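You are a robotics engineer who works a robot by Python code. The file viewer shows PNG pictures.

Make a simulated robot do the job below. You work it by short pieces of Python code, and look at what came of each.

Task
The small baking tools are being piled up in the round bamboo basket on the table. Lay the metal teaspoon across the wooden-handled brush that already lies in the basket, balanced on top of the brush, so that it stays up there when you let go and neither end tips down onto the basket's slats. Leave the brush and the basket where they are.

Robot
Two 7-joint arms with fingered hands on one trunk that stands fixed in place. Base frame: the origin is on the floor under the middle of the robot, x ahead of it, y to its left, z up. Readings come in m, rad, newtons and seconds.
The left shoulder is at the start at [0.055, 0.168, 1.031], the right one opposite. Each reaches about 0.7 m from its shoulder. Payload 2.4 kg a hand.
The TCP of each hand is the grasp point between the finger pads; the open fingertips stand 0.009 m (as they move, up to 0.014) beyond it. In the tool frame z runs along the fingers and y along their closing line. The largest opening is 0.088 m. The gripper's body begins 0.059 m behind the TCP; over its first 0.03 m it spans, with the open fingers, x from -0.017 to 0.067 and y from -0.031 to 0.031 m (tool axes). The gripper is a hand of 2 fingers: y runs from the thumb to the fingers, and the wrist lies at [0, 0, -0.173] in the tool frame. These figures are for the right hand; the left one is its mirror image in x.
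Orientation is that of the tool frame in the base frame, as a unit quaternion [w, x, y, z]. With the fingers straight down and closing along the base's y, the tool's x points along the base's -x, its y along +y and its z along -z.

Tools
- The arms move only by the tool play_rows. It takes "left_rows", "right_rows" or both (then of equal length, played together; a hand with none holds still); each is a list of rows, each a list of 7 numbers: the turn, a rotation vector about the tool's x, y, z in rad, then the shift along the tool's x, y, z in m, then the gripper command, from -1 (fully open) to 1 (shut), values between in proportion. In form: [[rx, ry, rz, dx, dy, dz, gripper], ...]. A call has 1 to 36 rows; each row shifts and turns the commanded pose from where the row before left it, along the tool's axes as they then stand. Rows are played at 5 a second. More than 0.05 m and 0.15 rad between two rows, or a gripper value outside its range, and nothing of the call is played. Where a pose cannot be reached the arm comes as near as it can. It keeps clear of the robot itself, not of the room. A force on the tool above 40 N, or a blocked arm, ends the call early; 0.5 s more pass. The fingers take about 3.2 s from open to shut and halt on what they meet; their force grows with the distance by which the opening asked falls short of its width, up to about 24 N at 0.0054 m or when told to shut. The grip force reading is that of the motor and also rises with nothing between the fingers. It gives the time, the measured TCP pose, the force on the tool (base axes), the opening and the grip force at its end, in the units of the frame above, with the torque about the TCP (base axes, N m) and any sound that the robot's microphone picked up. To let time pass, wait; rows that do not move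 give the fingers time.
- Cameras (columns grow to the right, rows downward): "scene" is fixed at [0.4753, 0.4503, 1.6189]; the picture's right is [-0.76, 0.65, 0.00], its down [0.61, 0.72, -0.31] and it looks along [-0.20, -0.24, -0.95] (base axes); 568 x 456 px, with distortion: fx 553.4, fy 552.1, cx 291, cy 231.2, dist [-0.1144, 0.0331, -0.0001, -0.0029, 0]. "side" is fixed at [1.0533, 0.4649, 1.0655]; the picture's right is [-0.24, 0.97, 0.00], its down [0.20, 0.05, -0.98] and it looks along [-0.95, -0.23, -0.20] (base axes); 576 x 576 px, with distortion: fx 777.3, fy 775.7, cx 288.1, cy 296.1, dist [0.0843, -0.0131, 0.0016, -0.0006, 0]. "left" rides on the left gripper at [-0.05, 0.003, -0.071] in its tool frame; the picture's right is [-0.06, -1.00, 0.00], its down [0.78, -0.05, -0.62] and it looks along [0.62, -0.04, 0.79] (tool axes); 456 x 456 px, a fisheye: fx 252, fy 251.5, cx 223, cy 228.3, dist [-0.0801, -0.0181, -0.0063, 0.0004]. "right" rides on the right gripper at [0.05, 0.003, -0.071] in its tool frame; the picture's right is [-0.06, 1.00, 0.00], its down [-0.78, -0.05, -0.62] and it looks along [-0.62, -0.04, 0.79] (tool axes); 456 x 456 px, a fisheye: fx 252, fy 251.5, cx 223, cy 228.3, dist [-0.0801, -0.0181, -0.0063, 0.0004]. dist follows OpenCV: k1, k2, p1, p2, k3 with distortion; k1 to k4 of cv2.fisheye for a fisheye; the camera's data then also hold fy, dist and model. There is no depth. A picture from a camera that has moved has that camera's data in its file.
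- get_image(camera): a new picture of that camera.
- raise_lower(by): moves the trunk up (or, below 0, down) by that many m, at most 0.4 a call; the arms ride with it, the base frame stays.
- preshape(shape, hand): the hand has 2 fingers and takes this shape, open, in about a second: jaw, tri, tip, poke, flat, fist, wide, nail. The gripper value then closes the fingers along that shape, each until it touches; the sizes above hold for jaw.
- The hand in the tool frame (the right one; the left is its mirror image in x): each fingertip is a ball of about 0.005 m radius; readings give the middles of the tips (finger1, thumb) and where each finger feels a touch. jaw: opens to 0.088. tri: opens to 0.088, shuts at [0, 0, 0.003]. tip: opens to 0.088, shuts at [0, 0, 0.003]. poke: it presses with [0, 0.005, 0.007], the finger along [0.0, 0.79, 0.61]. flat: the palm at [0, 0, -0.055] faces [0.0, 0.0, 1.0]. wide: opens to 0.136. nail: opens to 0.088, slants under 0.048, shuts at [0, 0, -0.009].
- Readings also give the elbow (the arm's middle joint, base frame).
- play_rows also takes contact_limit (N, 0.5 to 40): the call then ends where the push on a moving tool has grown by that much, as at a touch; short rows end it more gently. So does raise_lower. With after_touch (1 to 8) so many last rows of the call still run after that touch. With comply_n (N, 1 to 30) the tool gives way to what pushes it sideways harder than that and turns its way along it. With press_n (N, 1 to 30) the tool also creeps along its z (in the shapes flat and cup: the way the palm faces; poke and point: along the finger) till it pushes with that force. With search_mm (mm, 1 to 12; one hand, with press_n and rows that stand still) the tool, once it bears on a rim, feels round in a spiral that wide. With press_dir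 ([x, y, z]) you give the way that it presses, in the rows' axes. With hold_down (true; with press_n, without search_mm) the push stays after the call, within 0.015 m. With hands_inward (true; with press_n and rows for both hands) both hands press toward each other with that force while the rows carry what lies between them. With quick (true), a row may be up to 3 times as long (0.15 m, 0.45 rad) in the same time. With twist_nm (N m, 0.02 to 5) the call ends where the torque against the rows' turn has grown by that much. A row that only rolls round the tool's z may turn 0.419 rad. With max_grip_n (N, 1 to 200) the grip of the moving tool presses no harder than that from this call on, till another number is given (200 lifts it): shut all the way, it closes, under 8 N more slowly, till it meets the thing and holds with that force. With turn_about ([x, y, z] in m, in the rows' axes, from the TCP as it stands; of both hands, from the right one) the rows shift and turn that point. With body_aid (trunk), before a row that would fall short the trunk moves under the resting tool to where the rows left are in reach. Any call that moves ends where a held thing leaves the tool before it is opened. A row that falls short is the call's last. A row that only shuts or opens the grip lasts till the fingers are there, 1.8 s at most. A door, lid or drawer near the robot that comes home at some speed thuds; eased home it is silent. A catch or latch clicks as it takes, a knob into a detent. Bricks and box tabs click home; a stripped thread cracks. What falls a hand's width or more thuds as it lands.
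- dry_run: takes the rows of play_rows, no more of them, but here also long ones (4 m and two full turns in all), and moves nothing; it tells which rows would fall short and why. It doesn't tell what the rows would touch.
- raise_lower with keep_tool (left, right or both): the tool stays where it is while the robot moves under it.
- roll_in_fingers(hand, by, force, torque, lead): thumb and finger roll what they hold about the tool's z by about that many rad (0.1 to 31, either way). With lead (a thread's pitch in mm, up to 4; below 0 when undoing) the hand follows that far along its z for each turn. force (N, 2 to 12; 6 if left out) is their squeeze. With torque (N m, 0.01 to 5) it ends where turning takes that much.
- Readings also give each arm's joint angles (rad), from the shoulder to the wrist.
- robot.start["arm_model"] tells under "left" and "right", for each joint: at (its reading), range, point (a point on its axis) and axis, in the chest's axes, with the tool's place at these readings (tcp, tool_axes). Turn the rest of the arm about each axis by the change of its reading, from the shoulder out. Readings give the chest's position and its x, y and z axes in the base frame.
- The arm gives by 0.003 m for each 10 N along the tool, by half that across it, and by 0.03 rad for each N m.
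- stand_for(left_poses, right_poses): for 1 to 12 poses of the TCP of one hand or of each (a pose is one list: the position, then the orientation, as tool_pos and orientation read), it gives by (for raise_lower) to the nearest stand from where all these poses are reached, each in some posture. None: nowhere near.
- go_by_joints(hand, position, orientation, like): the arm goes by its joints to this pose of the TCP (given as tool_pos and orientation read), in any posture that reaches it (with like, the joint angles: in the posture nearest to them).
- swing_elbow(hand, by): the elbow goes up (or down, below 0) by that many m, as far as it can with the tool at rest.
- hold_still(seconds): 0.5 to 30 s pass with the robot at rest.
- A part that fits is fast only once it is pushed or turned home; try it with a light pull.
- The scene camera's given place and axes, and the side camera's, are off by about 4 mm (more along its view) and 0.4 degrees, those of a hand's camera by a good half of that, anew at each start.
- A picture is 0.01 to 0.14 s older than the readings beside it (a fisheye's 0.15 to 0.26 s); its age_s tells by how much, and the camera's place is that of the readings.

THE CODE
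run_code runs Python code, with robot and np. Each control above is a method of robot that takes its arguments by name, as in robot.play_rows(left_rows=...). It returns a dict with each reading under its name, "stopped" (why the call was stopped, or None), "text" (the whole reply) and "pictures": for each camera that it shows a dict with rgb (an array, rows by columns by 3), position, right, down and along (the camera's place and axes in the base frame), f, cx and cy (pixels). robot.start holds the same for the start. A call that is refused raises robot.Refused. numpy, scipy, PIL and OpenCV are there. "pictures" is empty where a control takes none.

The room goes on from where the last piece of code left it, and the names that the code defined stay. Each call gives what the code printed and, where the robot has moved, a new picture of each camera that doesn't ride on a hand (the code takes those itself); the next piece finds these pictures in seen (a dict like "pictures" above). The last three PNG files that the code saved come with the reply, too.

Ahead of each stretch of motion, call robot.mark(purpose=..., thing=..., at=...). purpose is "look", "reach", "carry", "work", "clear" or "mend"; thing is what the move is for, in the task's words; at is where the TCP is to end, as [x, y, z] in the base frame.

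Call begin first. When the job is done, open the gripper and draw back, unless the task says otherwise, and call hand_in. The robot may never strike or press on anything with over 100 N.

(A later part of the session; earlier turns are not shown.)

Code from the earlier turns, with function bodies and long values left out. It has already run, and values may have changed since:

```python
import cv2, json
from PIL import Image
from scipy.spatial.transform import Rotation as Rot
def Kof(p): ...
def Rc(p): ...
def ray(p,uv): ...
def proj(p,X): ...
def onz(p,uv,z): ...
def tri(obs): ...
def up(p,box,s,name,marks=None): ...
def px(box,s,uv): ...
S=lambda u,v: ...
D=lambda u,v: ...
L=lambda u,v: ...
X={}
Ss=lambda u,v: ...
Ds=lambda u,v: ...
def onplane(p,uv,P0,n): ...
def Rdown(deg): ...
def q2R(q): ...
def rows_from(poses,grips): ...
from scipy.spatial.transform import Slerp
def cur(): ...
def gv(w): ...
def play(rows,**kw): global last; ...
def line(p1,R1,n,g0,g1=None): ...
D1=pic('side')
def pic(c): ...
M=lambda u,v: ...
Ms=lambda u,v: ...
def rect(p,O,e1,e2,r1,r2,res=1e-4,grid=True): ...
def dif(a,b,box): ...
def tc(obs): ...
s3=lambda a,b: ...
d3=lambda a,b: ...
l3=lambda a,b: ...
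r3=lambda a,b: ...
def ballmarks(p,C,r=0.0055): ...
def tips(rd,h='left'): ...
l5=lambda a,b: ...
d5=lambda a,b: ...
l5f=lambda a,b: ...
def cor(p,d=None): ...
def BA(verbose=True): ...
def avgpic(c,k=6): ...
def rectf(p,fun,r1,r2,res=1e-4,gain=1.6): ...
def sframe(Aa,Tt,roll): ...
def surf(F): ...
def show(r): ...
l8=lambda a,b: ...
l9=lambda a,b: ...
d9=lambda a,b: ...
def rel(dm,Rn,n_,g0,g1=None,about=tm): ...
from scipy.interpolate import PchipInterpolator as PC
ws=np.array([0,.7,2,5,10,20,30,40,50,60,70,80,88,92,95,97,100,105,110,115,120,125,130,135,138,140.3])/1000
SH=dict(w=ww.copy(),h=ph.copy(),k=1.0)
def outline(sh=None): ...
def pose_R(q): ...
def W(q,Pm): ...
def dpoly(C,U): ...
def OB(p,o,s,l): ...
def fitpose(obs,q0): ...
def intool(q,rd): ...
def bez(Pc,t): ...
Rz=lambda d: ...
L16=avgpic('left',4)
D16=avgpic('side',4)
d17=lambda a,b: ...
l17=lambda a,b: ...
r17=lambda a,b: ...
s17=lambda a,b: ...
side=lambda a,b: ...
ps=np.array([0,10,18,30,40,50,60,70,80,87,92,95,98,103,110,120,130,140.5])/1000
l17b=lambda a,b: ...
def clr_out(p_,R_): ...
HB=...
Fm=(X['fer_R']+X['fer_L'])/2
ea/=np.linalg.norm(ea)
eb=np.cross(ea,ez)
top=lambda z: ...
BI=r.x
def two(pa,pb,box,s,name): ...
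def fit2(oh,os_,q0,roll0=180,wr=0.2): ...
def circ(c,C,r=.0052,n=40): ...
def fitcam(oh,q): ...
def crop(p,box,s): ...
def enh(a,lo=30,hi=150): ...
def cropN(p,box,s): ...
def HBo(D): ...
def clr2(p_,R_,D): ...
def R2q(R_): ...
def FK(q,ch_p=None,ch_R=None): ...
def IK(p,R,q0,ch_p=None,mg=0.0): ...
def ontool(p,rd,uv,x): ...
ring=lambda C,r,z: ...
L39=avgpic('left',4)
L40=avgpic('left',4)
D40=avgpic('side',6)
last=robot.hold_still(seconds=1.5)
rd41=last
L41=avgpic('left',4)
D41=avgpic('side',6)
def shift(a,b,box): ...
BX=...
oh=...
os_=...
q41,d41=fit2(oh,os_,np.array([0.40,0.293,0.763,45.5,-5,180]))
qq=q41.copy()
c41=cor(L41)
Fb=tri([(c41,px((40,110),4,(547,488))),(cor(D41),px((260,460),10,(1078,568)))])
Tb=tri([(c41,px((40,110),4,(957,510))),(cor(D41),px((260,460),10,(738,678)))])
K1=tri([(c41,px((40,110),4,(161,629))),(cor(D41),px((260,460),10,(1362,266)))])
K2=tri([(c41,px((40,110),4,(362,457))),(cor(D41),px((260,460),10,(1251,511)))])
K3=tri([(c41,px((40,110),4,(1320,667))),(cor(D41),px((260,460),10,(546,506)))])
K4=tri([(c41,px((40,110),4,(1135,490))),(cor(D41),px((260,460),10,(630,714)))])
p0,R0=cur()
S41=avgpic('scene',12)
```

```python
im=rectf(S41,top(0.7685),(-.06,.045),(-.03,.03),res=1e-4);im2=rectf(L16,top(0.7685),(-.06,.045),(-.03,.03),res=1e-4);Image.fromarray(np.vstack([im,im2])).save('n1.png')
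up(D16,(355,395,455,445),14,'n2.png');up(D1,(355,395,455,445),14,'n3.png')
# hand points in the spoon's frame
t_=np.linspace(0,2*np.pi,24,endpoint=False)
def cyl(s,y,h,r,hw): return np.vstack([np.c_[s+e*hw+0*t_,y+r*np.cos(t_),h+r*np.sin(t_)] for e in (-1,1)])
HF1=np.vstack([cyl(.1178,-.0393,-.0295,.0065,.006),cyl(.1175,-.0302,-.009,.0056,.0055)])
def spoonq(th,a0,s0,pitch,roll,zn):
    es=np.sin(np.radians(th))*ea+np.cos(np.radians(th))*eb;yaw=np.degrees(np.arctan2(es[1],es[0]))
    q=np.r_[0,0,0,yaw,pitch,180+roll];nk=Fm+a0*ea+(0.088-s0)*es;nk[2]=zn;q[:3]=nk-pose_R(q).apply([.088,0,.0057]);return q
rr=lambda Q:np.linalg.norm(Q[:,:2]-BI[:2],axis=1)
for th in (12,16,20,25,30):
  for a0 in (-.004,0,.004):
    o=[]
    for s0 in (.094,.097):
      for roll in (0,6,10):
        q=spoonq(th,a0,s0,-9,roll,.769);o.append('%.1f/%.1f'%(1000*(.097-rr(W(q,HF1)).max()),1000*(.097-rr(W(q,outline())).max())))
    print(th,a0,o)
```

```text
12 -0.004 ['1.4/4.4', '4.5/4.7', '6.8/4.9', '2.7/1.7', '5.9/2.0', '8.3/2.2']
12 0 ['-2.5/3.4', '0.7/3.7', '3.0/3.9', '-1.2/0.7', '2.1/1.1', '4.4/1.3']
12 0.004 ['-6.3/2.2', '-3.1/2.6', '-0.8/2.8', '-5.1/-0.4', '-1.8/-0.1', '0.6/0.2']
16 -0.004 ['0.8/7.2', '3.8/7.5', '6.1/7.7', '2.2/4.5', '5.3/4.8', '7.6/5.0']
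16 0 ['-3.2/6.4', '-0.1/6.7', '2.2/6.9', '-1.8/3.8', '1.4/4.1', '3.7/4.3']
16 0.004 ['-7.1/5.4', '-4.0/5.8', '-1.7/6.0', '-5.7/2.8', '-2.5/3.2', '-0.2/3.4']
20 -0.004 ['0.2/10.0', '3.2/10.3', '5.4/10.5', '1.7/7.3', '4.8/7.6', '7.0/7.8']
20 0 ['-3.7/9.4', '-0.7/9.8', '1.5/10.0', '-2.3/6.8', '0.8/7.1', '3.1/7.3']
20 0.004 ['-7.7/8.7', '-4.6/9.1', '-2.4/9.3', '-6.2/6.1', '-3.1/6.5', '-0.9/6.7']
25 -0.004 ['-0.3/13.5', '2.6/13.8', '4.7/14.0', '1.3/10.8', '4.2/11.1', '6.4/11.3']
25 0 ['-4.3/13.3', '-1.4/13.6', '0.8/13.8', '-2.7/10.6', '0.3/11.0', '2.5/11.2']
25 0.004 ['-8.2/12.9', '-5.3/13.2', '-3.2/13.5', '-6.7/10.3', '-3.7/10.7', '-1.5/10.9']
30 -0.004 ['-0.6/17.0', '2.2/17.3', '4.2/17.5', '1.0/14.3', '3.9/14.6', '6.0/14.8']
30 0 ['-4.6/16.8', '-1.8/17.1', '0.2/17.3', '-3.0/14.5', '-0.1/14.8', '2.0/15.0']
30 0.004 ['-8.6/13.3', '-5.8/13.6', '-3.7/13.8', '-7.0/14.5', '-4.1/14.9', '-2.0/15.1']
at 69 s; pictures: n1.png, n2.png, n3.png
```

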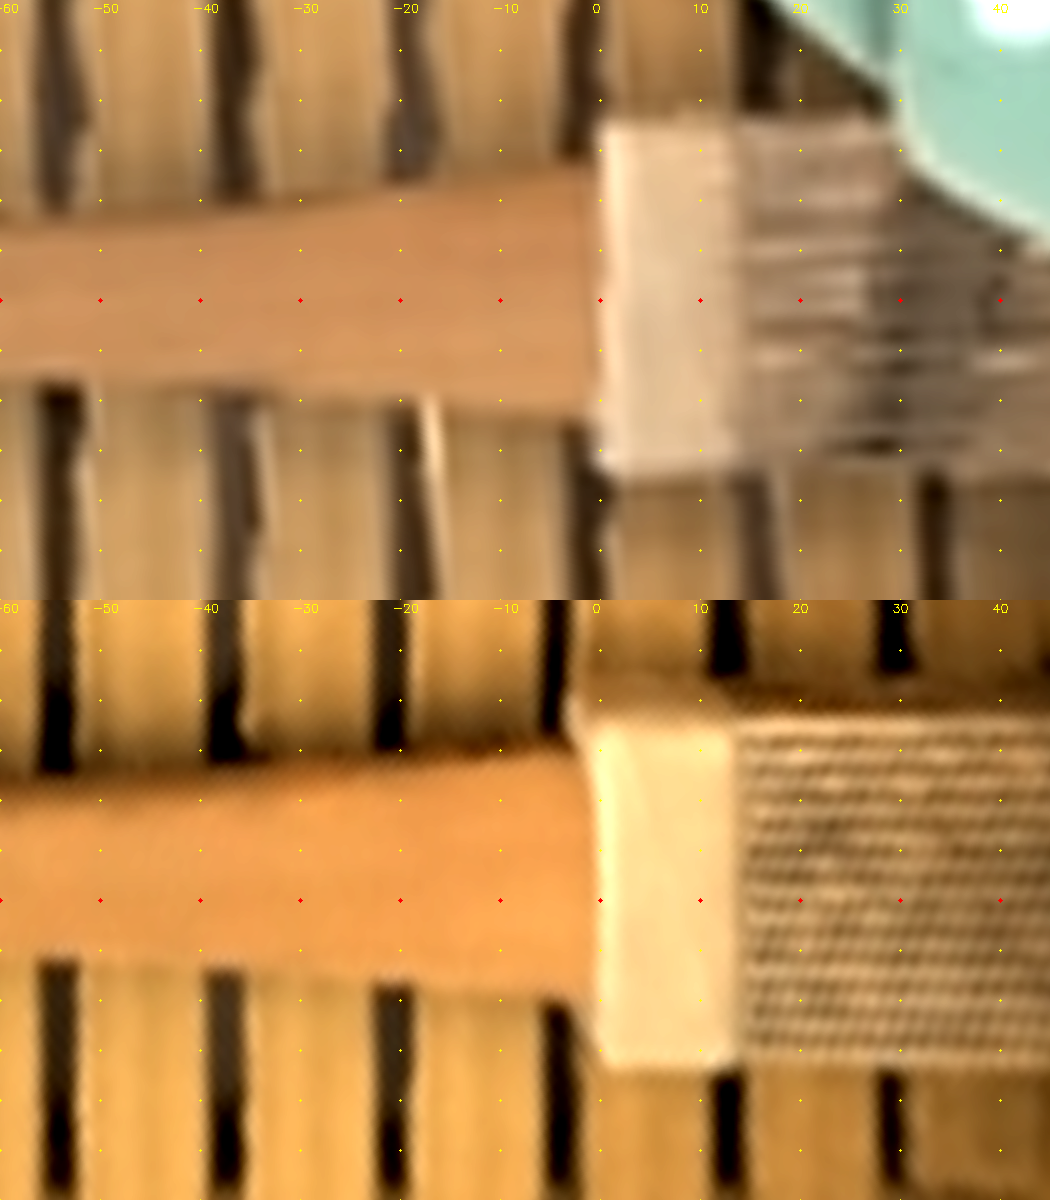

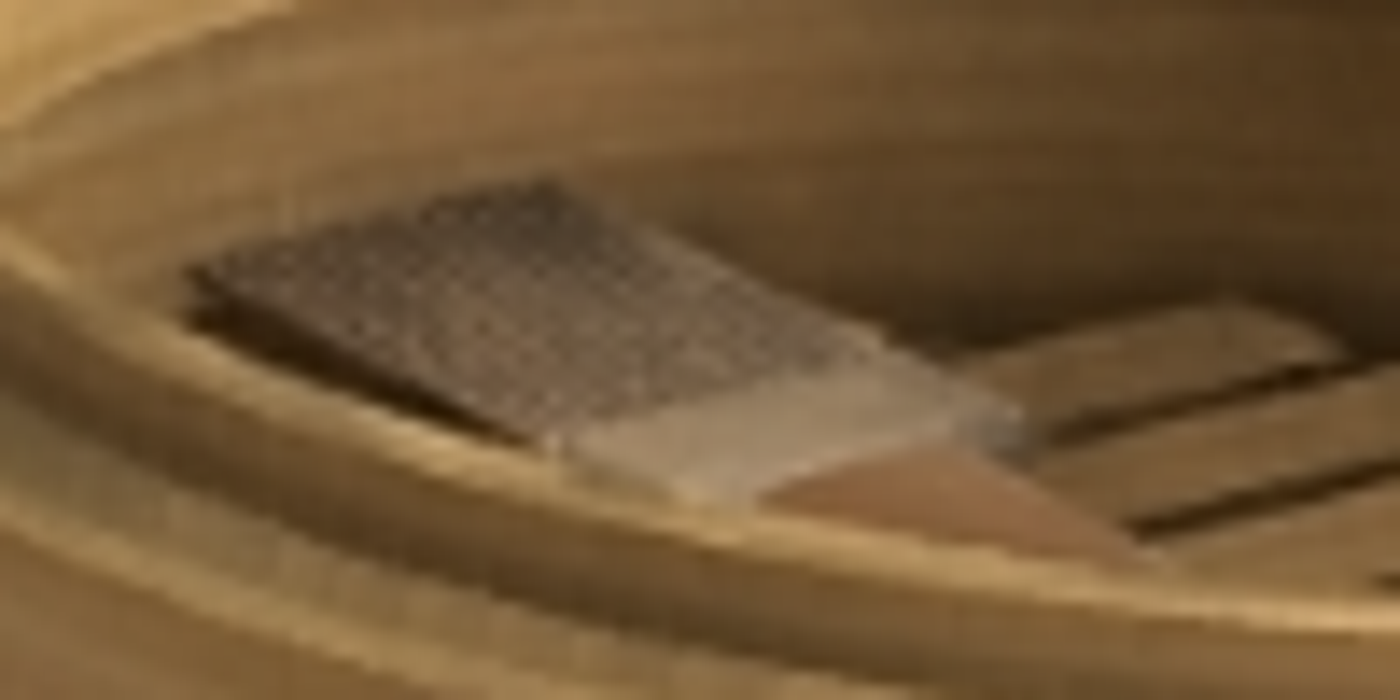

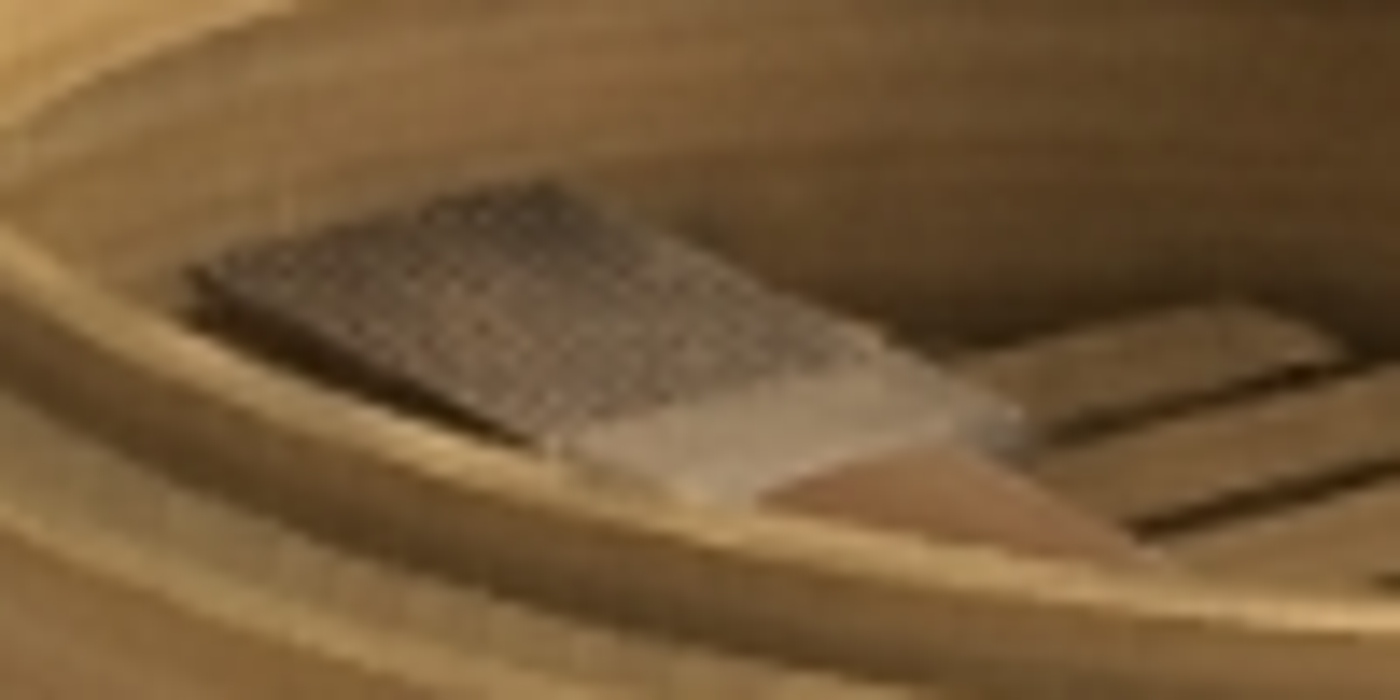

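```python
def sq(th,an,bn,pitch,roll,zn=.7698):
    es=np.sin(np.radians(th))*ea+np.cos(np.radians(th))*eb;yaw=np.degrees(np.arctan2(es[1],es[0]))
    q=np.r_[0,0,0,yaw,pitch,180+roll];nk=Fm+an*ea+bn*eb;nk[2]=zn;q[:3]=nk-pose_R(q).apply([.088,0,.0057]);return q
ab=lambda Q:np.c_[(Q-Fm)@ea,(Q-Fm)@eb,Q[...,2]-Fm[2]]*1000
def sph(c,r):
    u=np.random.RandomState(0).randn(200,3);return np.array(c)+r*u/np.linalg.norm(u,axis=1)[:,None]
HTh=np.vstack([cyl(.1165,.0308,-.0085,.0063,.006),sph([.117,.0169,-.0047],.0053),[[.1142,.0142,.0012],[.1198,.0142,.0012]]])
def lipclr(Q): 
    r=rr(Q);return np.where(Q[:,2]<.8136,.097-r,np.hypot(np.maximum(.097-r,0),Q[:,2]-.8136)).min()*1000
p0,R0=cur();Rst=pose_R(q41).inv()*R0;pst=pose_R(q41).inv().apply(p0-q41[:3])   # tool in the spoon's frame
tool_of=lambda q:(W(q,pst),pose_R(q)*Rst)
CAM=HB[HB[:,0]<-.04,:3]
Om=outline();low=(Om[:,1]>0)&(Om[:,0]>.094)
for th in (20,24):
 for an in (.004,.006):
  for bn in (-.008,-.011):
   for pitch,roll in ((-4,14),(-3,17),(-2,20)):
    q=sq(th,an,bn,pitch,roll);O=W(q,Om);A=ab(O[low]);on=(A[:,0]>0)&(A[:,1]<17);pt,Rt=tool_of(q);T=ab(W(q,HTh))
    print(th,an,bn,pitch,roll,'knuckle %.1f end %.1f'%(lipclr(W(q,HF1)),lipclr(O)),'| low rim min a %.1f, on ferrule to s=%.0f, height %.1f'%(A[A[:,1]<17,0].min(),1000*Om[low][on,0].max(),A[on,2].min()-.8),'| thumb b %.1f z %.1f'%(T[:,1].min(),T[:,2].min()),'cam z %.4f'%(pt+Rt.apply(CAM))[:,2].min())
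```

```text
20 0.004 -0.008 -4 14 knuckle 0.2 end 5.6 | low rim min a -2.2, on ferrule to s=99, height 0.4 | thumb b 20.8 z -1.6 cam z 0.8329
20 0.004 -0.008 -3 17 knuckle 2.5 end 5.6 | low rim min a -2.3, on ferrule to s=99, height 0.4 | thumb b 20.7 z -2.7 cam z 0.8333
20 0.004 -0.008 -2 20 knuckle 5.0 end 5.6 | low rim min a -2.3, on ferrule to s=99, height 0.3 | thumb b 20.7 z -3.9 cam z 0.8334
20 0.004 -0.011 -4 14 knuckle 0.6 end 2.7 | low rim min a -2.2, on ferrule to s=99, height 0.4 | thumb b 17.8 z -1.6 cam z 0.8329
20 0.004 -0.011 -3 17 knuckle 3.0 end 2.7 | low rim min a -2.3, on ferrule to s=99, height 0.4 | thumb b 17.7 z -2.7 cam z 0.8333
20 0.004 -0.011 -2 20 knuckle 5.5 end 2.7 | low rim min a -2.3, on ferrule to s=99, height 0.3 | thumb b 17.7 z -3.9 cam z 0.8334
20 0.006 -0.008 -4 14 knuckle -1.8 end 5.2 | low rim min a -0.2, on ferrule to s=103, height 0.4 | thumb b 20.8 z -1.6 cam z 0.8329
20 0.006 -0.008 -3 17 knuckle 0.5 end 5.2 | low rim min a -0.3, on ferrule to s=103, height 0.2 | thumb b 20.7 z -2.7 cam z 0.8333
20 0.006 -0.008 -2 20 knuckle 3.1 end 5.2 | low rim min a -0.3, on ferrule to s=103, height -0.1 | thumb b 20.7 z -3.9 cam z 0.8334
20 0.006 -0.011 -4 14 knuckle -1.3 end 2.3 | low rim min a -0.2, on ferrule to s=112, height -0.2 | thumb b 17.8 z -1.6 cam z 0.8329
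20 0.006 -0.011 -3 17 knuckle 1.0 end 2.3 | low rim min a -0.3, on ferrule to s=112, height -0.6 | thumb b 17.7 z -2.7 cam z 0.8333
20 0.006 -0.011 -2 20 knuckle 3.6 end 2.3 | low rim min a -0.3, on ferrule to s=112, height -0.9 | thumb b 17.7 z -3.9 cam z 0.8334
24 0.004 -0.008 -4 14 knuckle -0.9 end 8.8 | low rim min a -0.7, on ferrule to s=100, height 0.4 | thumb b 21.2 z -1.6 cam z 0.8329
24 0.004 -0.008 -3 17 knuckle 1.4 end 8.8 | low rim min a -0.8, on ferrule to s=100, height 0.4 | thumb b 21.2 z -2.7 cam z 0.8333
24 0.004 -0.008 -2 20 knuckle 4.0 end 8.9 | low rim min a -0.8, on ferrule to s=100, height 0.2 | thumb b 21.2 z -3.9 cam z 0.8334
24 0.004 -0.011 -4 14 knuckle -0.5 end 5.9 | low rim min a -0.7, on ferrule to s=111, height -0.2 | thumb b 18.2 z -1.6 cam z 0.8329
24 0.004 -0.011 -3 17 knuckle 1.8 end 5.9 | low rim min a -0.8, on ferrule to s=112, height -0.6 | thumb b 18.2 z -2.7 cam z 0.8333
24 0.004 -0.011 -2 20 knuckle 4.4 end 5.9 | low rim min a -0.8, on ferrule to s=112, height -0.9 | thumb b 18.2 z -3.9 cam z 0.8334
24 0.006 -0.008 -4 14 knuckle -2.9 end 8.5 | low rim min a 1.3, on ferrule to s=109, height 0.0 | thumb b 21.2 z -1.6 cam z 0.8329
24 0.006 -0.008 -3 17 knuckle -0.5 end 8.5 | low rim min a 1.2, on ferrule to s=109, height -0.4 | thumb b 21.2 z -2.7 cam z 0.8333
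24 0.006 -0.008 -2 20 knuckle 2.0 end 8.6 | low rim min a 1.2, on ferrule to s=109, height -0.7 | thumb b 21.2 z -3.9 cam z 0.8334
24 0.006 -0.011 -4 14 knuckle -2.5 end 5.6 | low rim min a 1.3, on ferrule to s=111, height -0.2 | thumb b 18.2 z -1.6 cam z 0.8329
24 0.006 -0.011 -3 17 knuckle -0.2 end 5.6 | low rim min a 1.2, on ferrule to s=112, height -0.6 | thumb b 18.2 z -2.7 cam z 0.8333
24 0.006 -0.011 -2 20 knuckle 2.4 end 5.6 | low rim min a 1.2, on ferrule to s=112, height -0.9 | thumb b 18.2 z -3.9 cam z 0.8334
at 69 s; pictures: none, as the robot has not moved
```

```python
def htop(a,b):
    z=np.full_like(a,-11.5)
    hw=12.3+0.11*a;m=(a<=0)&(np.abs(b)<hw);z[m]=-5.5+4.6*np.sqrt(1-(b[m]/hw[m])**2)
    z[(a>0.3)&(b>-17.4)&(b<16.7)]=0
    return z
sd2=np.arange(0,.1403,.0002);Ou=np.vstack([np.c_[sd2,k*np.maximum(PC(ws,SH['w'])(sd2),.0018),PC(ps,SH['h'])(sd2)+.0007] for k in (-1,1)])
def land(th,an,bn,pitch,roll,sc):
    q=sq(th,an,bn,pitch,roll);A=ab(W(q,Ou));gap=A[:,2]-htop(A[:,0],A[:,1]);d=gap.min()
    return ab(W(q,np.array([[sc,0,-.0013]])))[0,2]-d,A[Ou[:,0]>.12,2].min()-d+11.5,A[Ou[:,0]<.02,2].min()-d+11.5
def settle(th,an,bn,sc,p=-3.,r=17.):
    e=land(th,an,bn,p,r,sc)[0]
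    for it in range(400):
        c=[(land(th,an,bn,p+.15*np.cos(t),r+.6*np.sin(t),sc)[0],p+.15*np.cos(t),r+.6*np.sin(t)) for t in np.linspace(0,2*np.pi,24,endpoint=False)]
        m=min(c)
        if m[0]>=e-1e-6: break
        e,p,r=m
    return p,r,land(th,an,bn,p,r,sc)[1:]
for an in (.003,.0045,.006):
  for bn in (-.007,-.010):
    print(an,bn,[ '%.0f: p %.1f r %.1f tip %.1f end %.1f'%(sc*1000,*settle(22,an,bn,sc)[:2],*settle(22,an,bn,sc)[2]) for sc in (.0885,.091,.095)])
```

```text
0.003 -0.007 ['88: p -0.3 r 34.1 tip 8.7 end 16.6', '91: p -5.0 r 26.2 tip 7.8 end 23.2', '95: p -16.0 r 10.6 tip 3.1 end 37.8']
0.003 -0.01 ['88: p -0.3 r 34.1 tip 8.7 end 16.6', '91: p -5.0 r 26.2 tip 7.8 end 23.2', '95: p -15.0 r 12.0 tip 3.7 end 36.5']
0.0045 -0.007 ['88: p -1.3 r 26.4 tip 9.9 end 18.7', '91: p -10.0 r 0.8 tip 8.4 end 31.0', '95: p -14.6 r 8.3 tip 4.3 end 36.2']
0.0045 -0.01 ['88: p -1.3 r 26.4 tip 9.9 end 18.7', '91: p -9.8 r 2.1 tip 8.5 end 30.7', '95: p -13.7 r 9.4 tip 5.0 end 35.0']
0.006 -0.007 ['88: p -3.2 r 17.5 tip 10.9 end 21.9', '91: p -9.6 r 0.1 tip 8.7 end 30.6', '95: p -11.3 r 2.9 tip 7.2 end 32.4']
0.006 -0.01 ['88: p -8.7 r 0.0 tip 9.5 end 29.5', '91: p -8.8 r 0.1 tip 9.4 end 29.7', '95: p -10.5 r 3.5 tip 7.8 end 31.5']
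at 69 s; pictures: none, as the robot has not moved
```

```python
qT=sq(22,.0075,-.009,-3,22,zn=.7713)
O=W(qT,Om);A=ab(O[low]);on=(A[:,0]>0)&(A[:,1]<17);T=ab(W(qT,HTh))
print('knuckle %.1f end %.1f'%(lipclr(W(qT,HF1)),lipclr(O)),'low rim a %.1f height %.1f'%(A[A[:,1]<17,0].min(),A[on,2].min()-.8),'thumb b %.1f z %.1f'%(T[:,1].min(),T[:,2].min()))
pT,RT=tool_of(qT);print(pT,RT.as_matrix().T.round(3),O[0])
esT=np.sin(np.radians(22))*ea+np.cos(np.radians(22))*eb
pH=pT+[0,0,.036]-0.005*ea+0.002*eb
from scipy.interpolate import PchipInterpolator as PI
p0,R0=cur();n=28;t=np.linspace(0,1,n+1);sm=lambda x:(lambda y:3*y**2-2*y**3)(np.clip(x,0,1))
u=sm((t-.20)/.72);w_=np.clip((t-.15)/.78,0,1);w_=.35*w_+.65*sm(w_)
z=PI([0,.04,.2,.36,.68,.86,1],[p0[2],p0[2]+.006,.822,.853,.853,.832,pH[2]])(t)
sl=Slerp([0,1],Rot.concatenate([R0,RT]))
poses=[(np.r_[(p0+(pH-p0)*a)[:2],zz],sl(min(b,1))) for a,b,zz in zip(u,w_,z)]
def basketclr(Q):
    r=rr(Q);d1=np.hypot(np.maximum(np.maximum(.097-r,r-.102),0),np.maximum(Q[:,2]-.814,0));d2=np.hypot(np.maximum(np.maximum(.097-r,r-.113),0),np.maximum(Q[:,2]-.806,0));return np.minimum(d1,d2).min()*1000
ALL=Rst.inv().apply(np.vstack([Om,HF1,HTh,sph([.117,-.0165,-.0047],.0062)])-pst);ALL=np.vstack([ALL,HB[HB[:,3]==0,:3]])
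print([round(basketclr(p_+R_.apply(ALL))) for p_,R_ in poses])
rowsC=rows_from(poses,[1]*n);print(np.abs(np.array(rowsC)).max(0),max(np.linalg.norm(r[:3]) for r in rowsC))
print(robot.dry_run(left_rows=rowsC+rows_from([(pH,RT),(pT,RT)],[1]))['text'])
```

```text
knuckle 2.6 end 5.9 low rim a 1.9 height -0.2 thumb b 20.1 z -4.1
[0.2761 0.4136 0.7724] [[ 0.908 -0.418  0.013]
 [-0.395 -0.847  0.355]
 [-0.137 -0.328 -0.935]] [0.3843 0.3709 0.7814]
[8, 8, 8, 10, 17, 25, 34, 41, 45, 47, 47, 43, 39, 38, 38, 37, 39, 44, 46, 47, 48, 46, 42, 36, 29, 24, 19, 14, 10]
[0.011  0.019  0.1148 0.0098 0.0145 0.019  1.    ] 0.1168317370982404
every row is in reach
left fingertips at the last pose, as now bent (base frame): [[0.271, 0.401, 0.788], [0.285, 0.43, 0.776]]
at 69 s; pictures: scene, side
```

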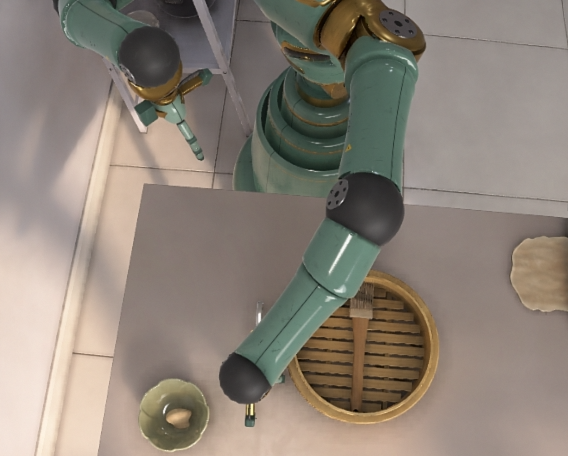

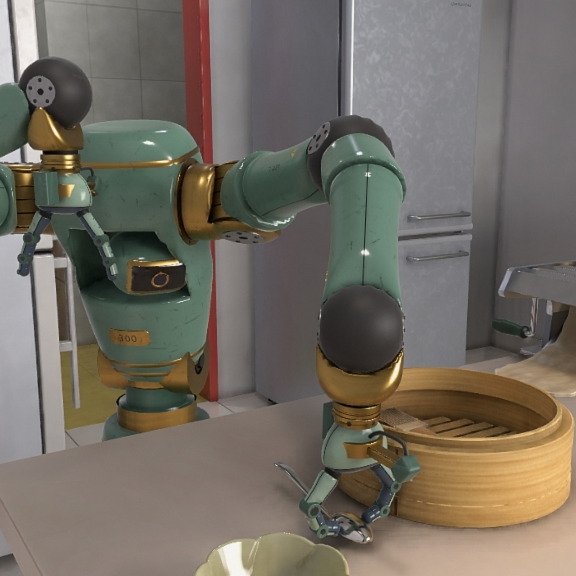

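```python
z=PI([0,.04,.2,.36,.68,.86,1],[p0[2],p0[2]+.005,.815,.843,.843,.829,pH[2]])(t)
poses=[(np.r_[(p0+(pH-p0)*a)[:2],zz],sl(min(b,1))) for a,b,zz in zip(u,w_,z)]
cl=[round(basketclr(p_+R_.apply(ALL))) for p_,R_ in poses];print(cl)
rowsC=rows_from(poses,[1]*n)
qj=np.array(last['left_joint angles']);J=[]
for p_,R_ in poses[::2]: qj,e1,e2=IK(p_,R_,qj);J.append(qj)
print(np.array(J).round(2)[::2])
dr=robot.dry_run(left_rows=rowsC)['text'];print(dr)
if dr.startswith('every row') and min(cl)>=7 and np.array(J)[:,5].min()>.25:
    robot.mark(purpose='carry',thing='metal teaspoon',at=[float(v) for v in pT])
    rd42=play(rowsC+[[0,0,0,0,0,0,1]])
    L42=avgpic('left',6);D42=avgpic('side',10);S42=avgpic('scene',10)
    up(L42,(0,0,456,456),3,'a.png');up(D42,(325,310,526,460),7,'b.png');up(S42,(280,262,445,430),7,'c.png')
    for k,b in BX.items(): print(k,shift(L41,L42,b))
```

```text
[8, 8, 8, 8, 16, 21, 28, 34, 37, 38, 38, 34, 29, 28, 28, 27, 30, 34, 36, 38, 38, 38, 35, 31, 26, 22, 18, 14, 10]
[[-0.95  2.43  0.29  1.1  -0.64  1.03 -0.93]
 [-0.82  2.43  0.27  1.12 -0.65  1.13 -0.91]
 [-0.71  2.45  0.22  1.1  -0.6   1.26 -0.73]
 [-0.56  2.42  0.06  1.25 -0.55  1.26 -0.39]
 [-0.35  2.39 -0.18  1.45 -0.47  1.23 -0.04]
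 [-0.17  2.4  -0.46  1.61 -0.37  1.17  0.22]
 [-0.11  2.41 -0.64  1.69 -0.28  1.11  0.39]
 [-0.15  2.37 -0.66  1.7  -0.26  1.05  0.44]]
every row is in reach
left fingertips at the last pose, as now bent (base frame): [[0.274, 0.405, 0.824], [0.287, 0.434, 0.812]]
time_s: 74.7
left_tool_pos: [0.2813, 0.4174, 0.81]
left_orientation: [0.175, 0.961, -0.211, -0.034]
left_contact_force: [-0.2, 0.9, 0.1]
left_torque: [-0.02, 0.0, -0.02]
left_gripper_width: 0.0232
left_grip_force: 5.3
left_fingertips: [[0.0006, 0.017, -0.0096], [-0.0002, -0.017, -0.0099]]
left_touch: [[0.0012, 0.0142, -0.006], [0.0012, -0.0137, -0.0054]]
left_joint angles: [0.026, 2.208, -0.578, 1.702, -0.546, 1.134, 0.688]
left joints allow a turn about the tool's z of: [4.014, -2.793]
tip [-2.   -2.85  0.45]
neck [-3.62 -2.81  0.4 ]
end None
f1 [ 2.74 -2.52  0.36]
th [-2.43 -2.61  0.32]
at 75 s; pictures: scene, side, a.png, b.png, c.png
```

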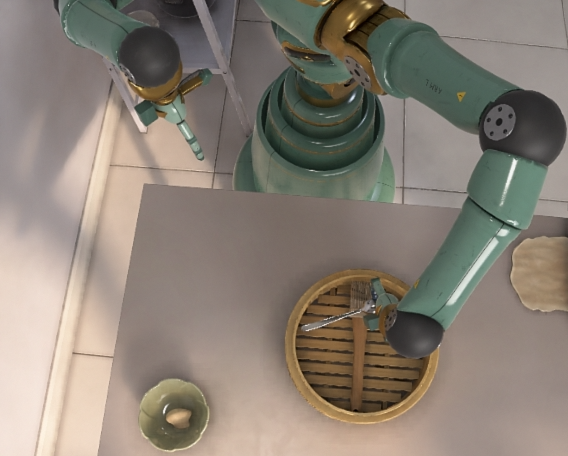

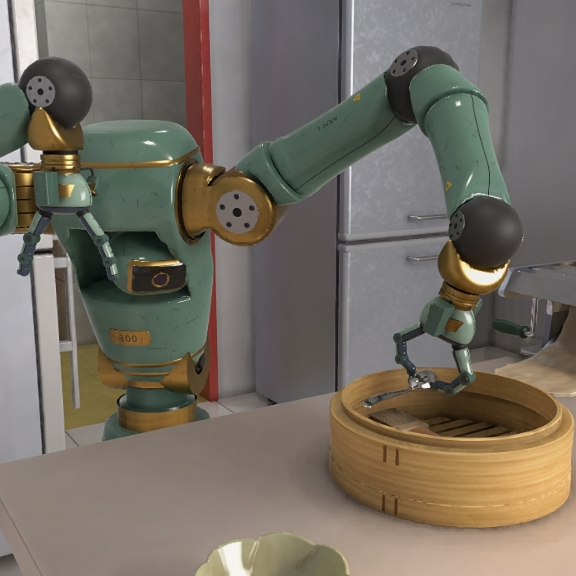

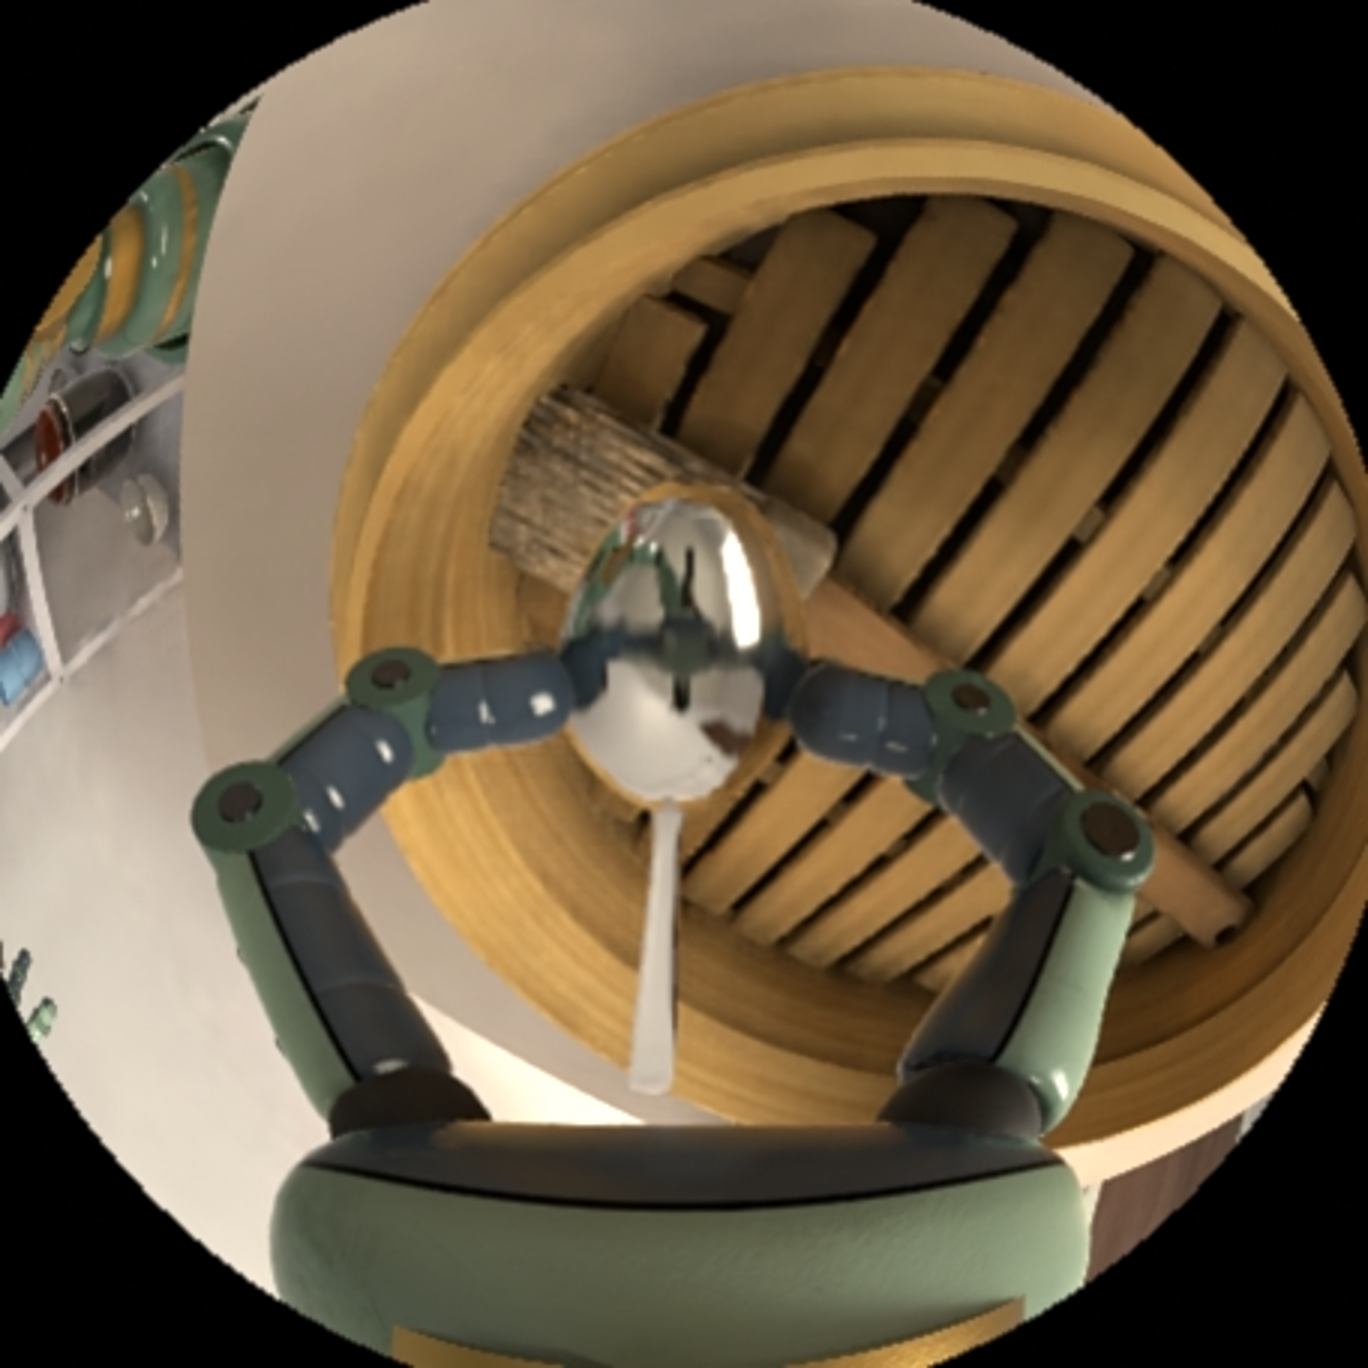

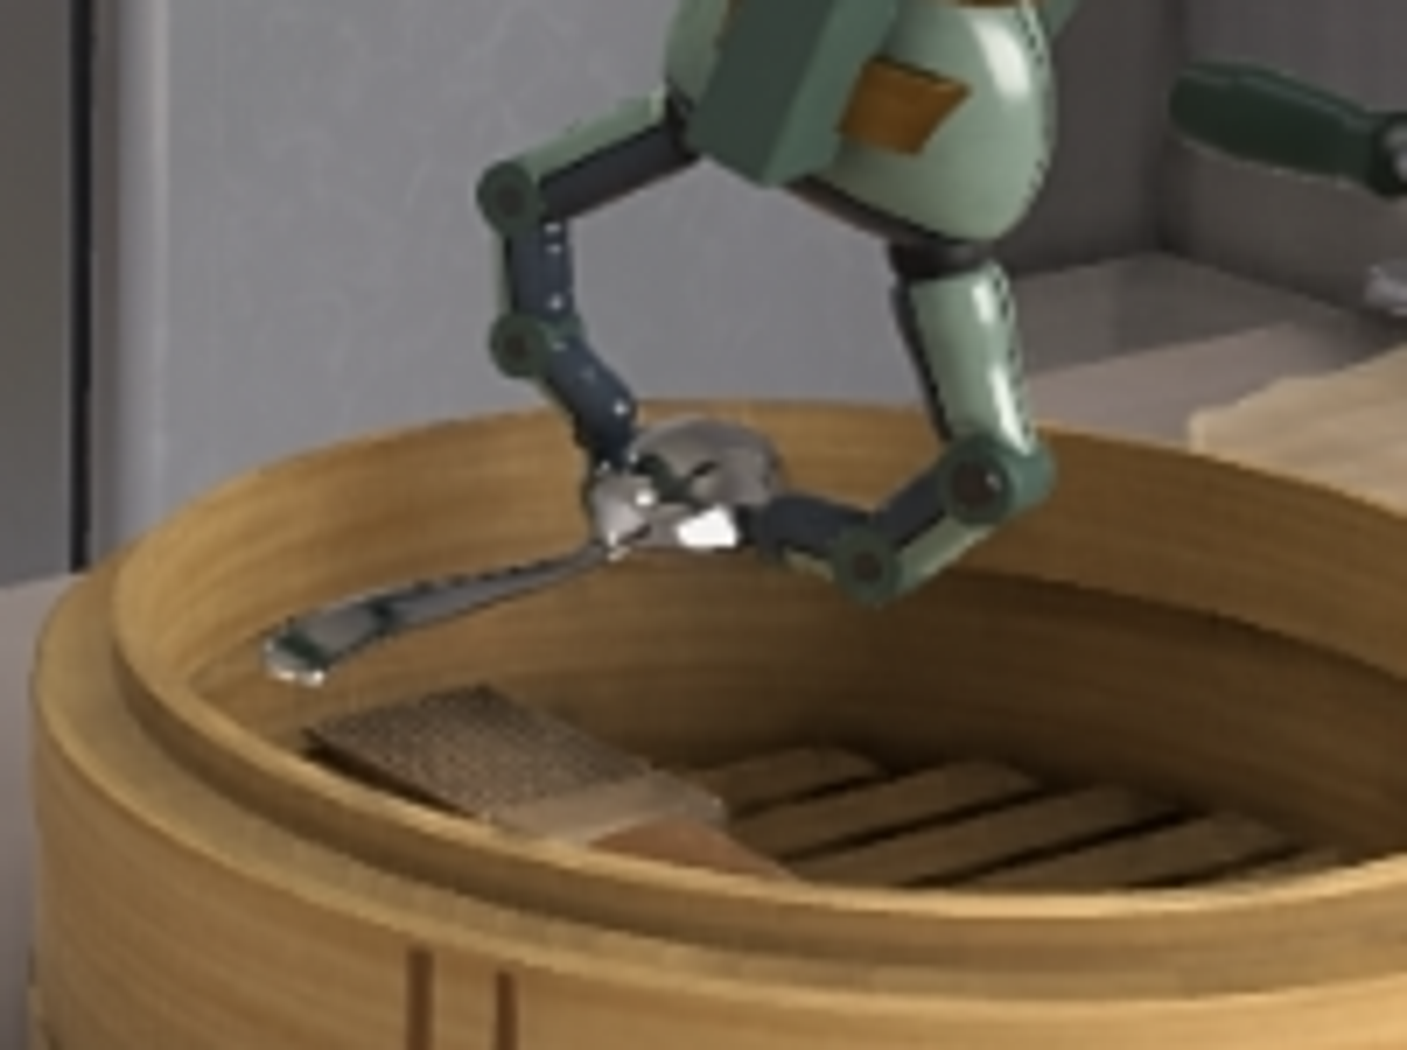

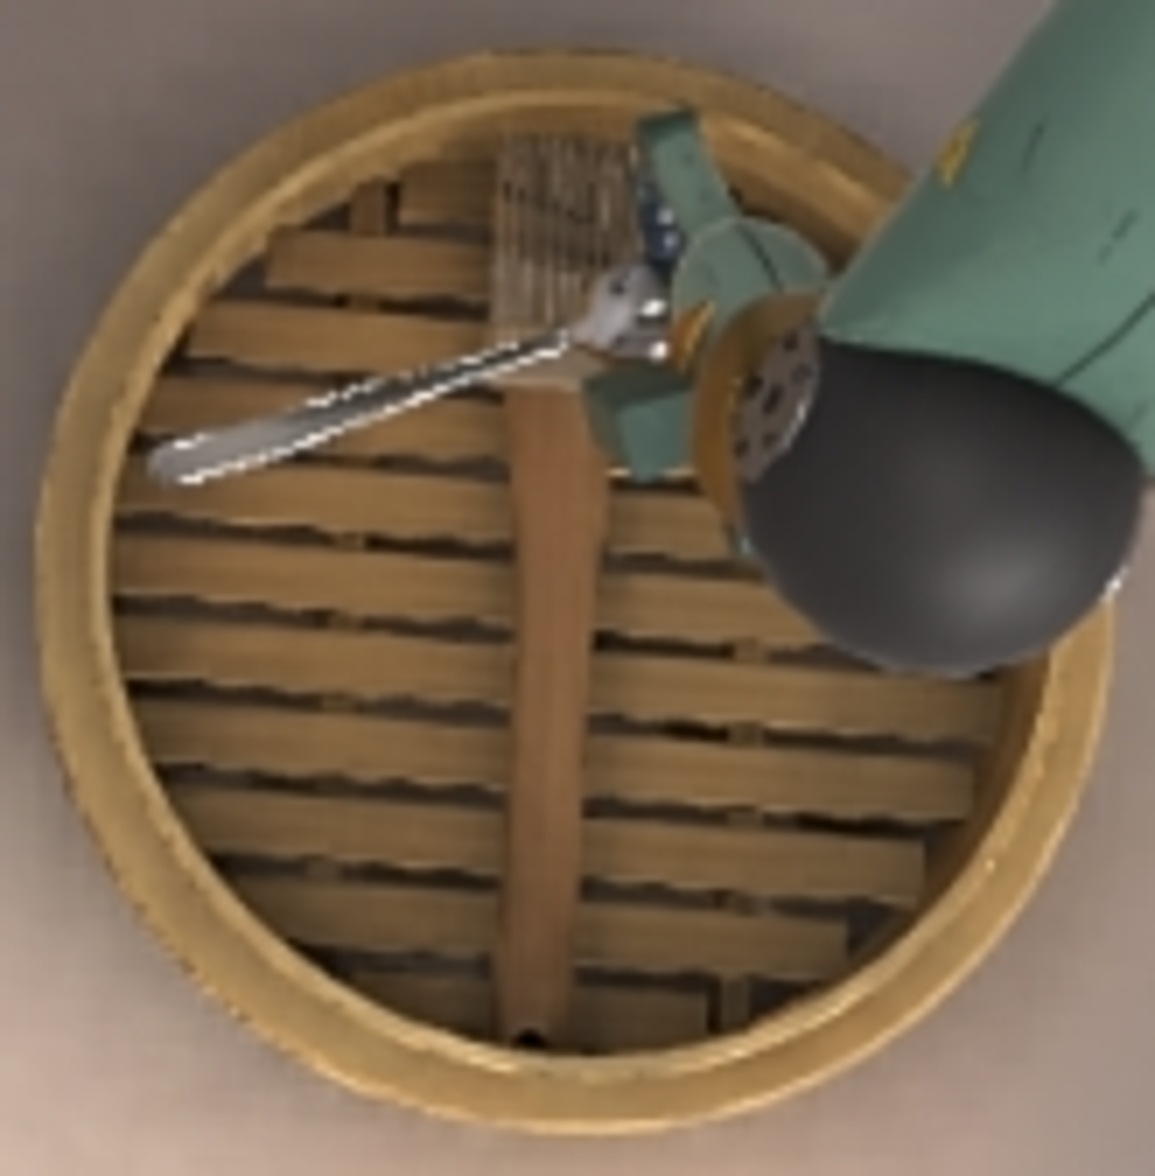

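```python
def q_of(rd):
    p=np.array(rd['left_tool_pos']);R_=q2R(rd['left_orientation']);Rs=R_*Rst.inv();e=Rs.as_euler('ZYX',degrees=True)
    q=np.r_[p-Rs.apply(pst),e[0],-e[1],e[2]%360];assert (pose_R(q).inv()*Rs).magnitude()<1e-6;return q
def seg(a,b,n=25): return np.linspace(a,b,n)
bp=lambda a,b,z=0:Fm+a*1e-3*ea+b*1e-3*eb+[0,0,z*1e-3]
HEAD=np.vstack([seg(bp(0,-17.7),bp(0,17)),seg(bp(14,-17.7),bp(14,17)),seg(bp(56,-17.7),bp(56,17)),seg(bp(0,17),bp(56,17),35),seg(bp(0,-17.7),bp(56,-17.7),35),seg(bp(0,17),bp(0,17,-11.5),8),seg(bp(0,17,-11.5),bp(14,17,-11.5),8)])
a_=np.radians(np.arange(0,360,1.5));LIP=np.vstack([ring(BI,.097,.8136),ring(BI,.102,.8136)])
KN=np.array([[.1236,-.0393,-.0295],[.1229,-.0302,-.009],[.1116,-.0393,-.0295],[.1119,-.0302,-.009]])
def over(L_,D_,S_,q,dl=0):
    M=np.vstack([W(q,Om[::2]),HEAD,LIP,W(q,KN)]);c=cor(L_);c['position']=c['position']+dl
    up(L_,(60,40,400,390),4,'a.png',proj(c,M));up(D_,(340,325,490,445),10,'b.png',proj(cor(D_),M));up(S_,(290,265,400,345),13,'c.png',proj(cor(S_),np.vstack([M,W(q,HF1[:48])])))
q42=q_of(rd42);print(q42,pH);over(L42,D42,S42,q42)
```

```text
[  0.389    0.3735   0.8183 156.6032  -2.7326 201.7388] [0.2782 0.4185 0.8084]
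at 75 s; pictures: a.png, b.png, c.png
```

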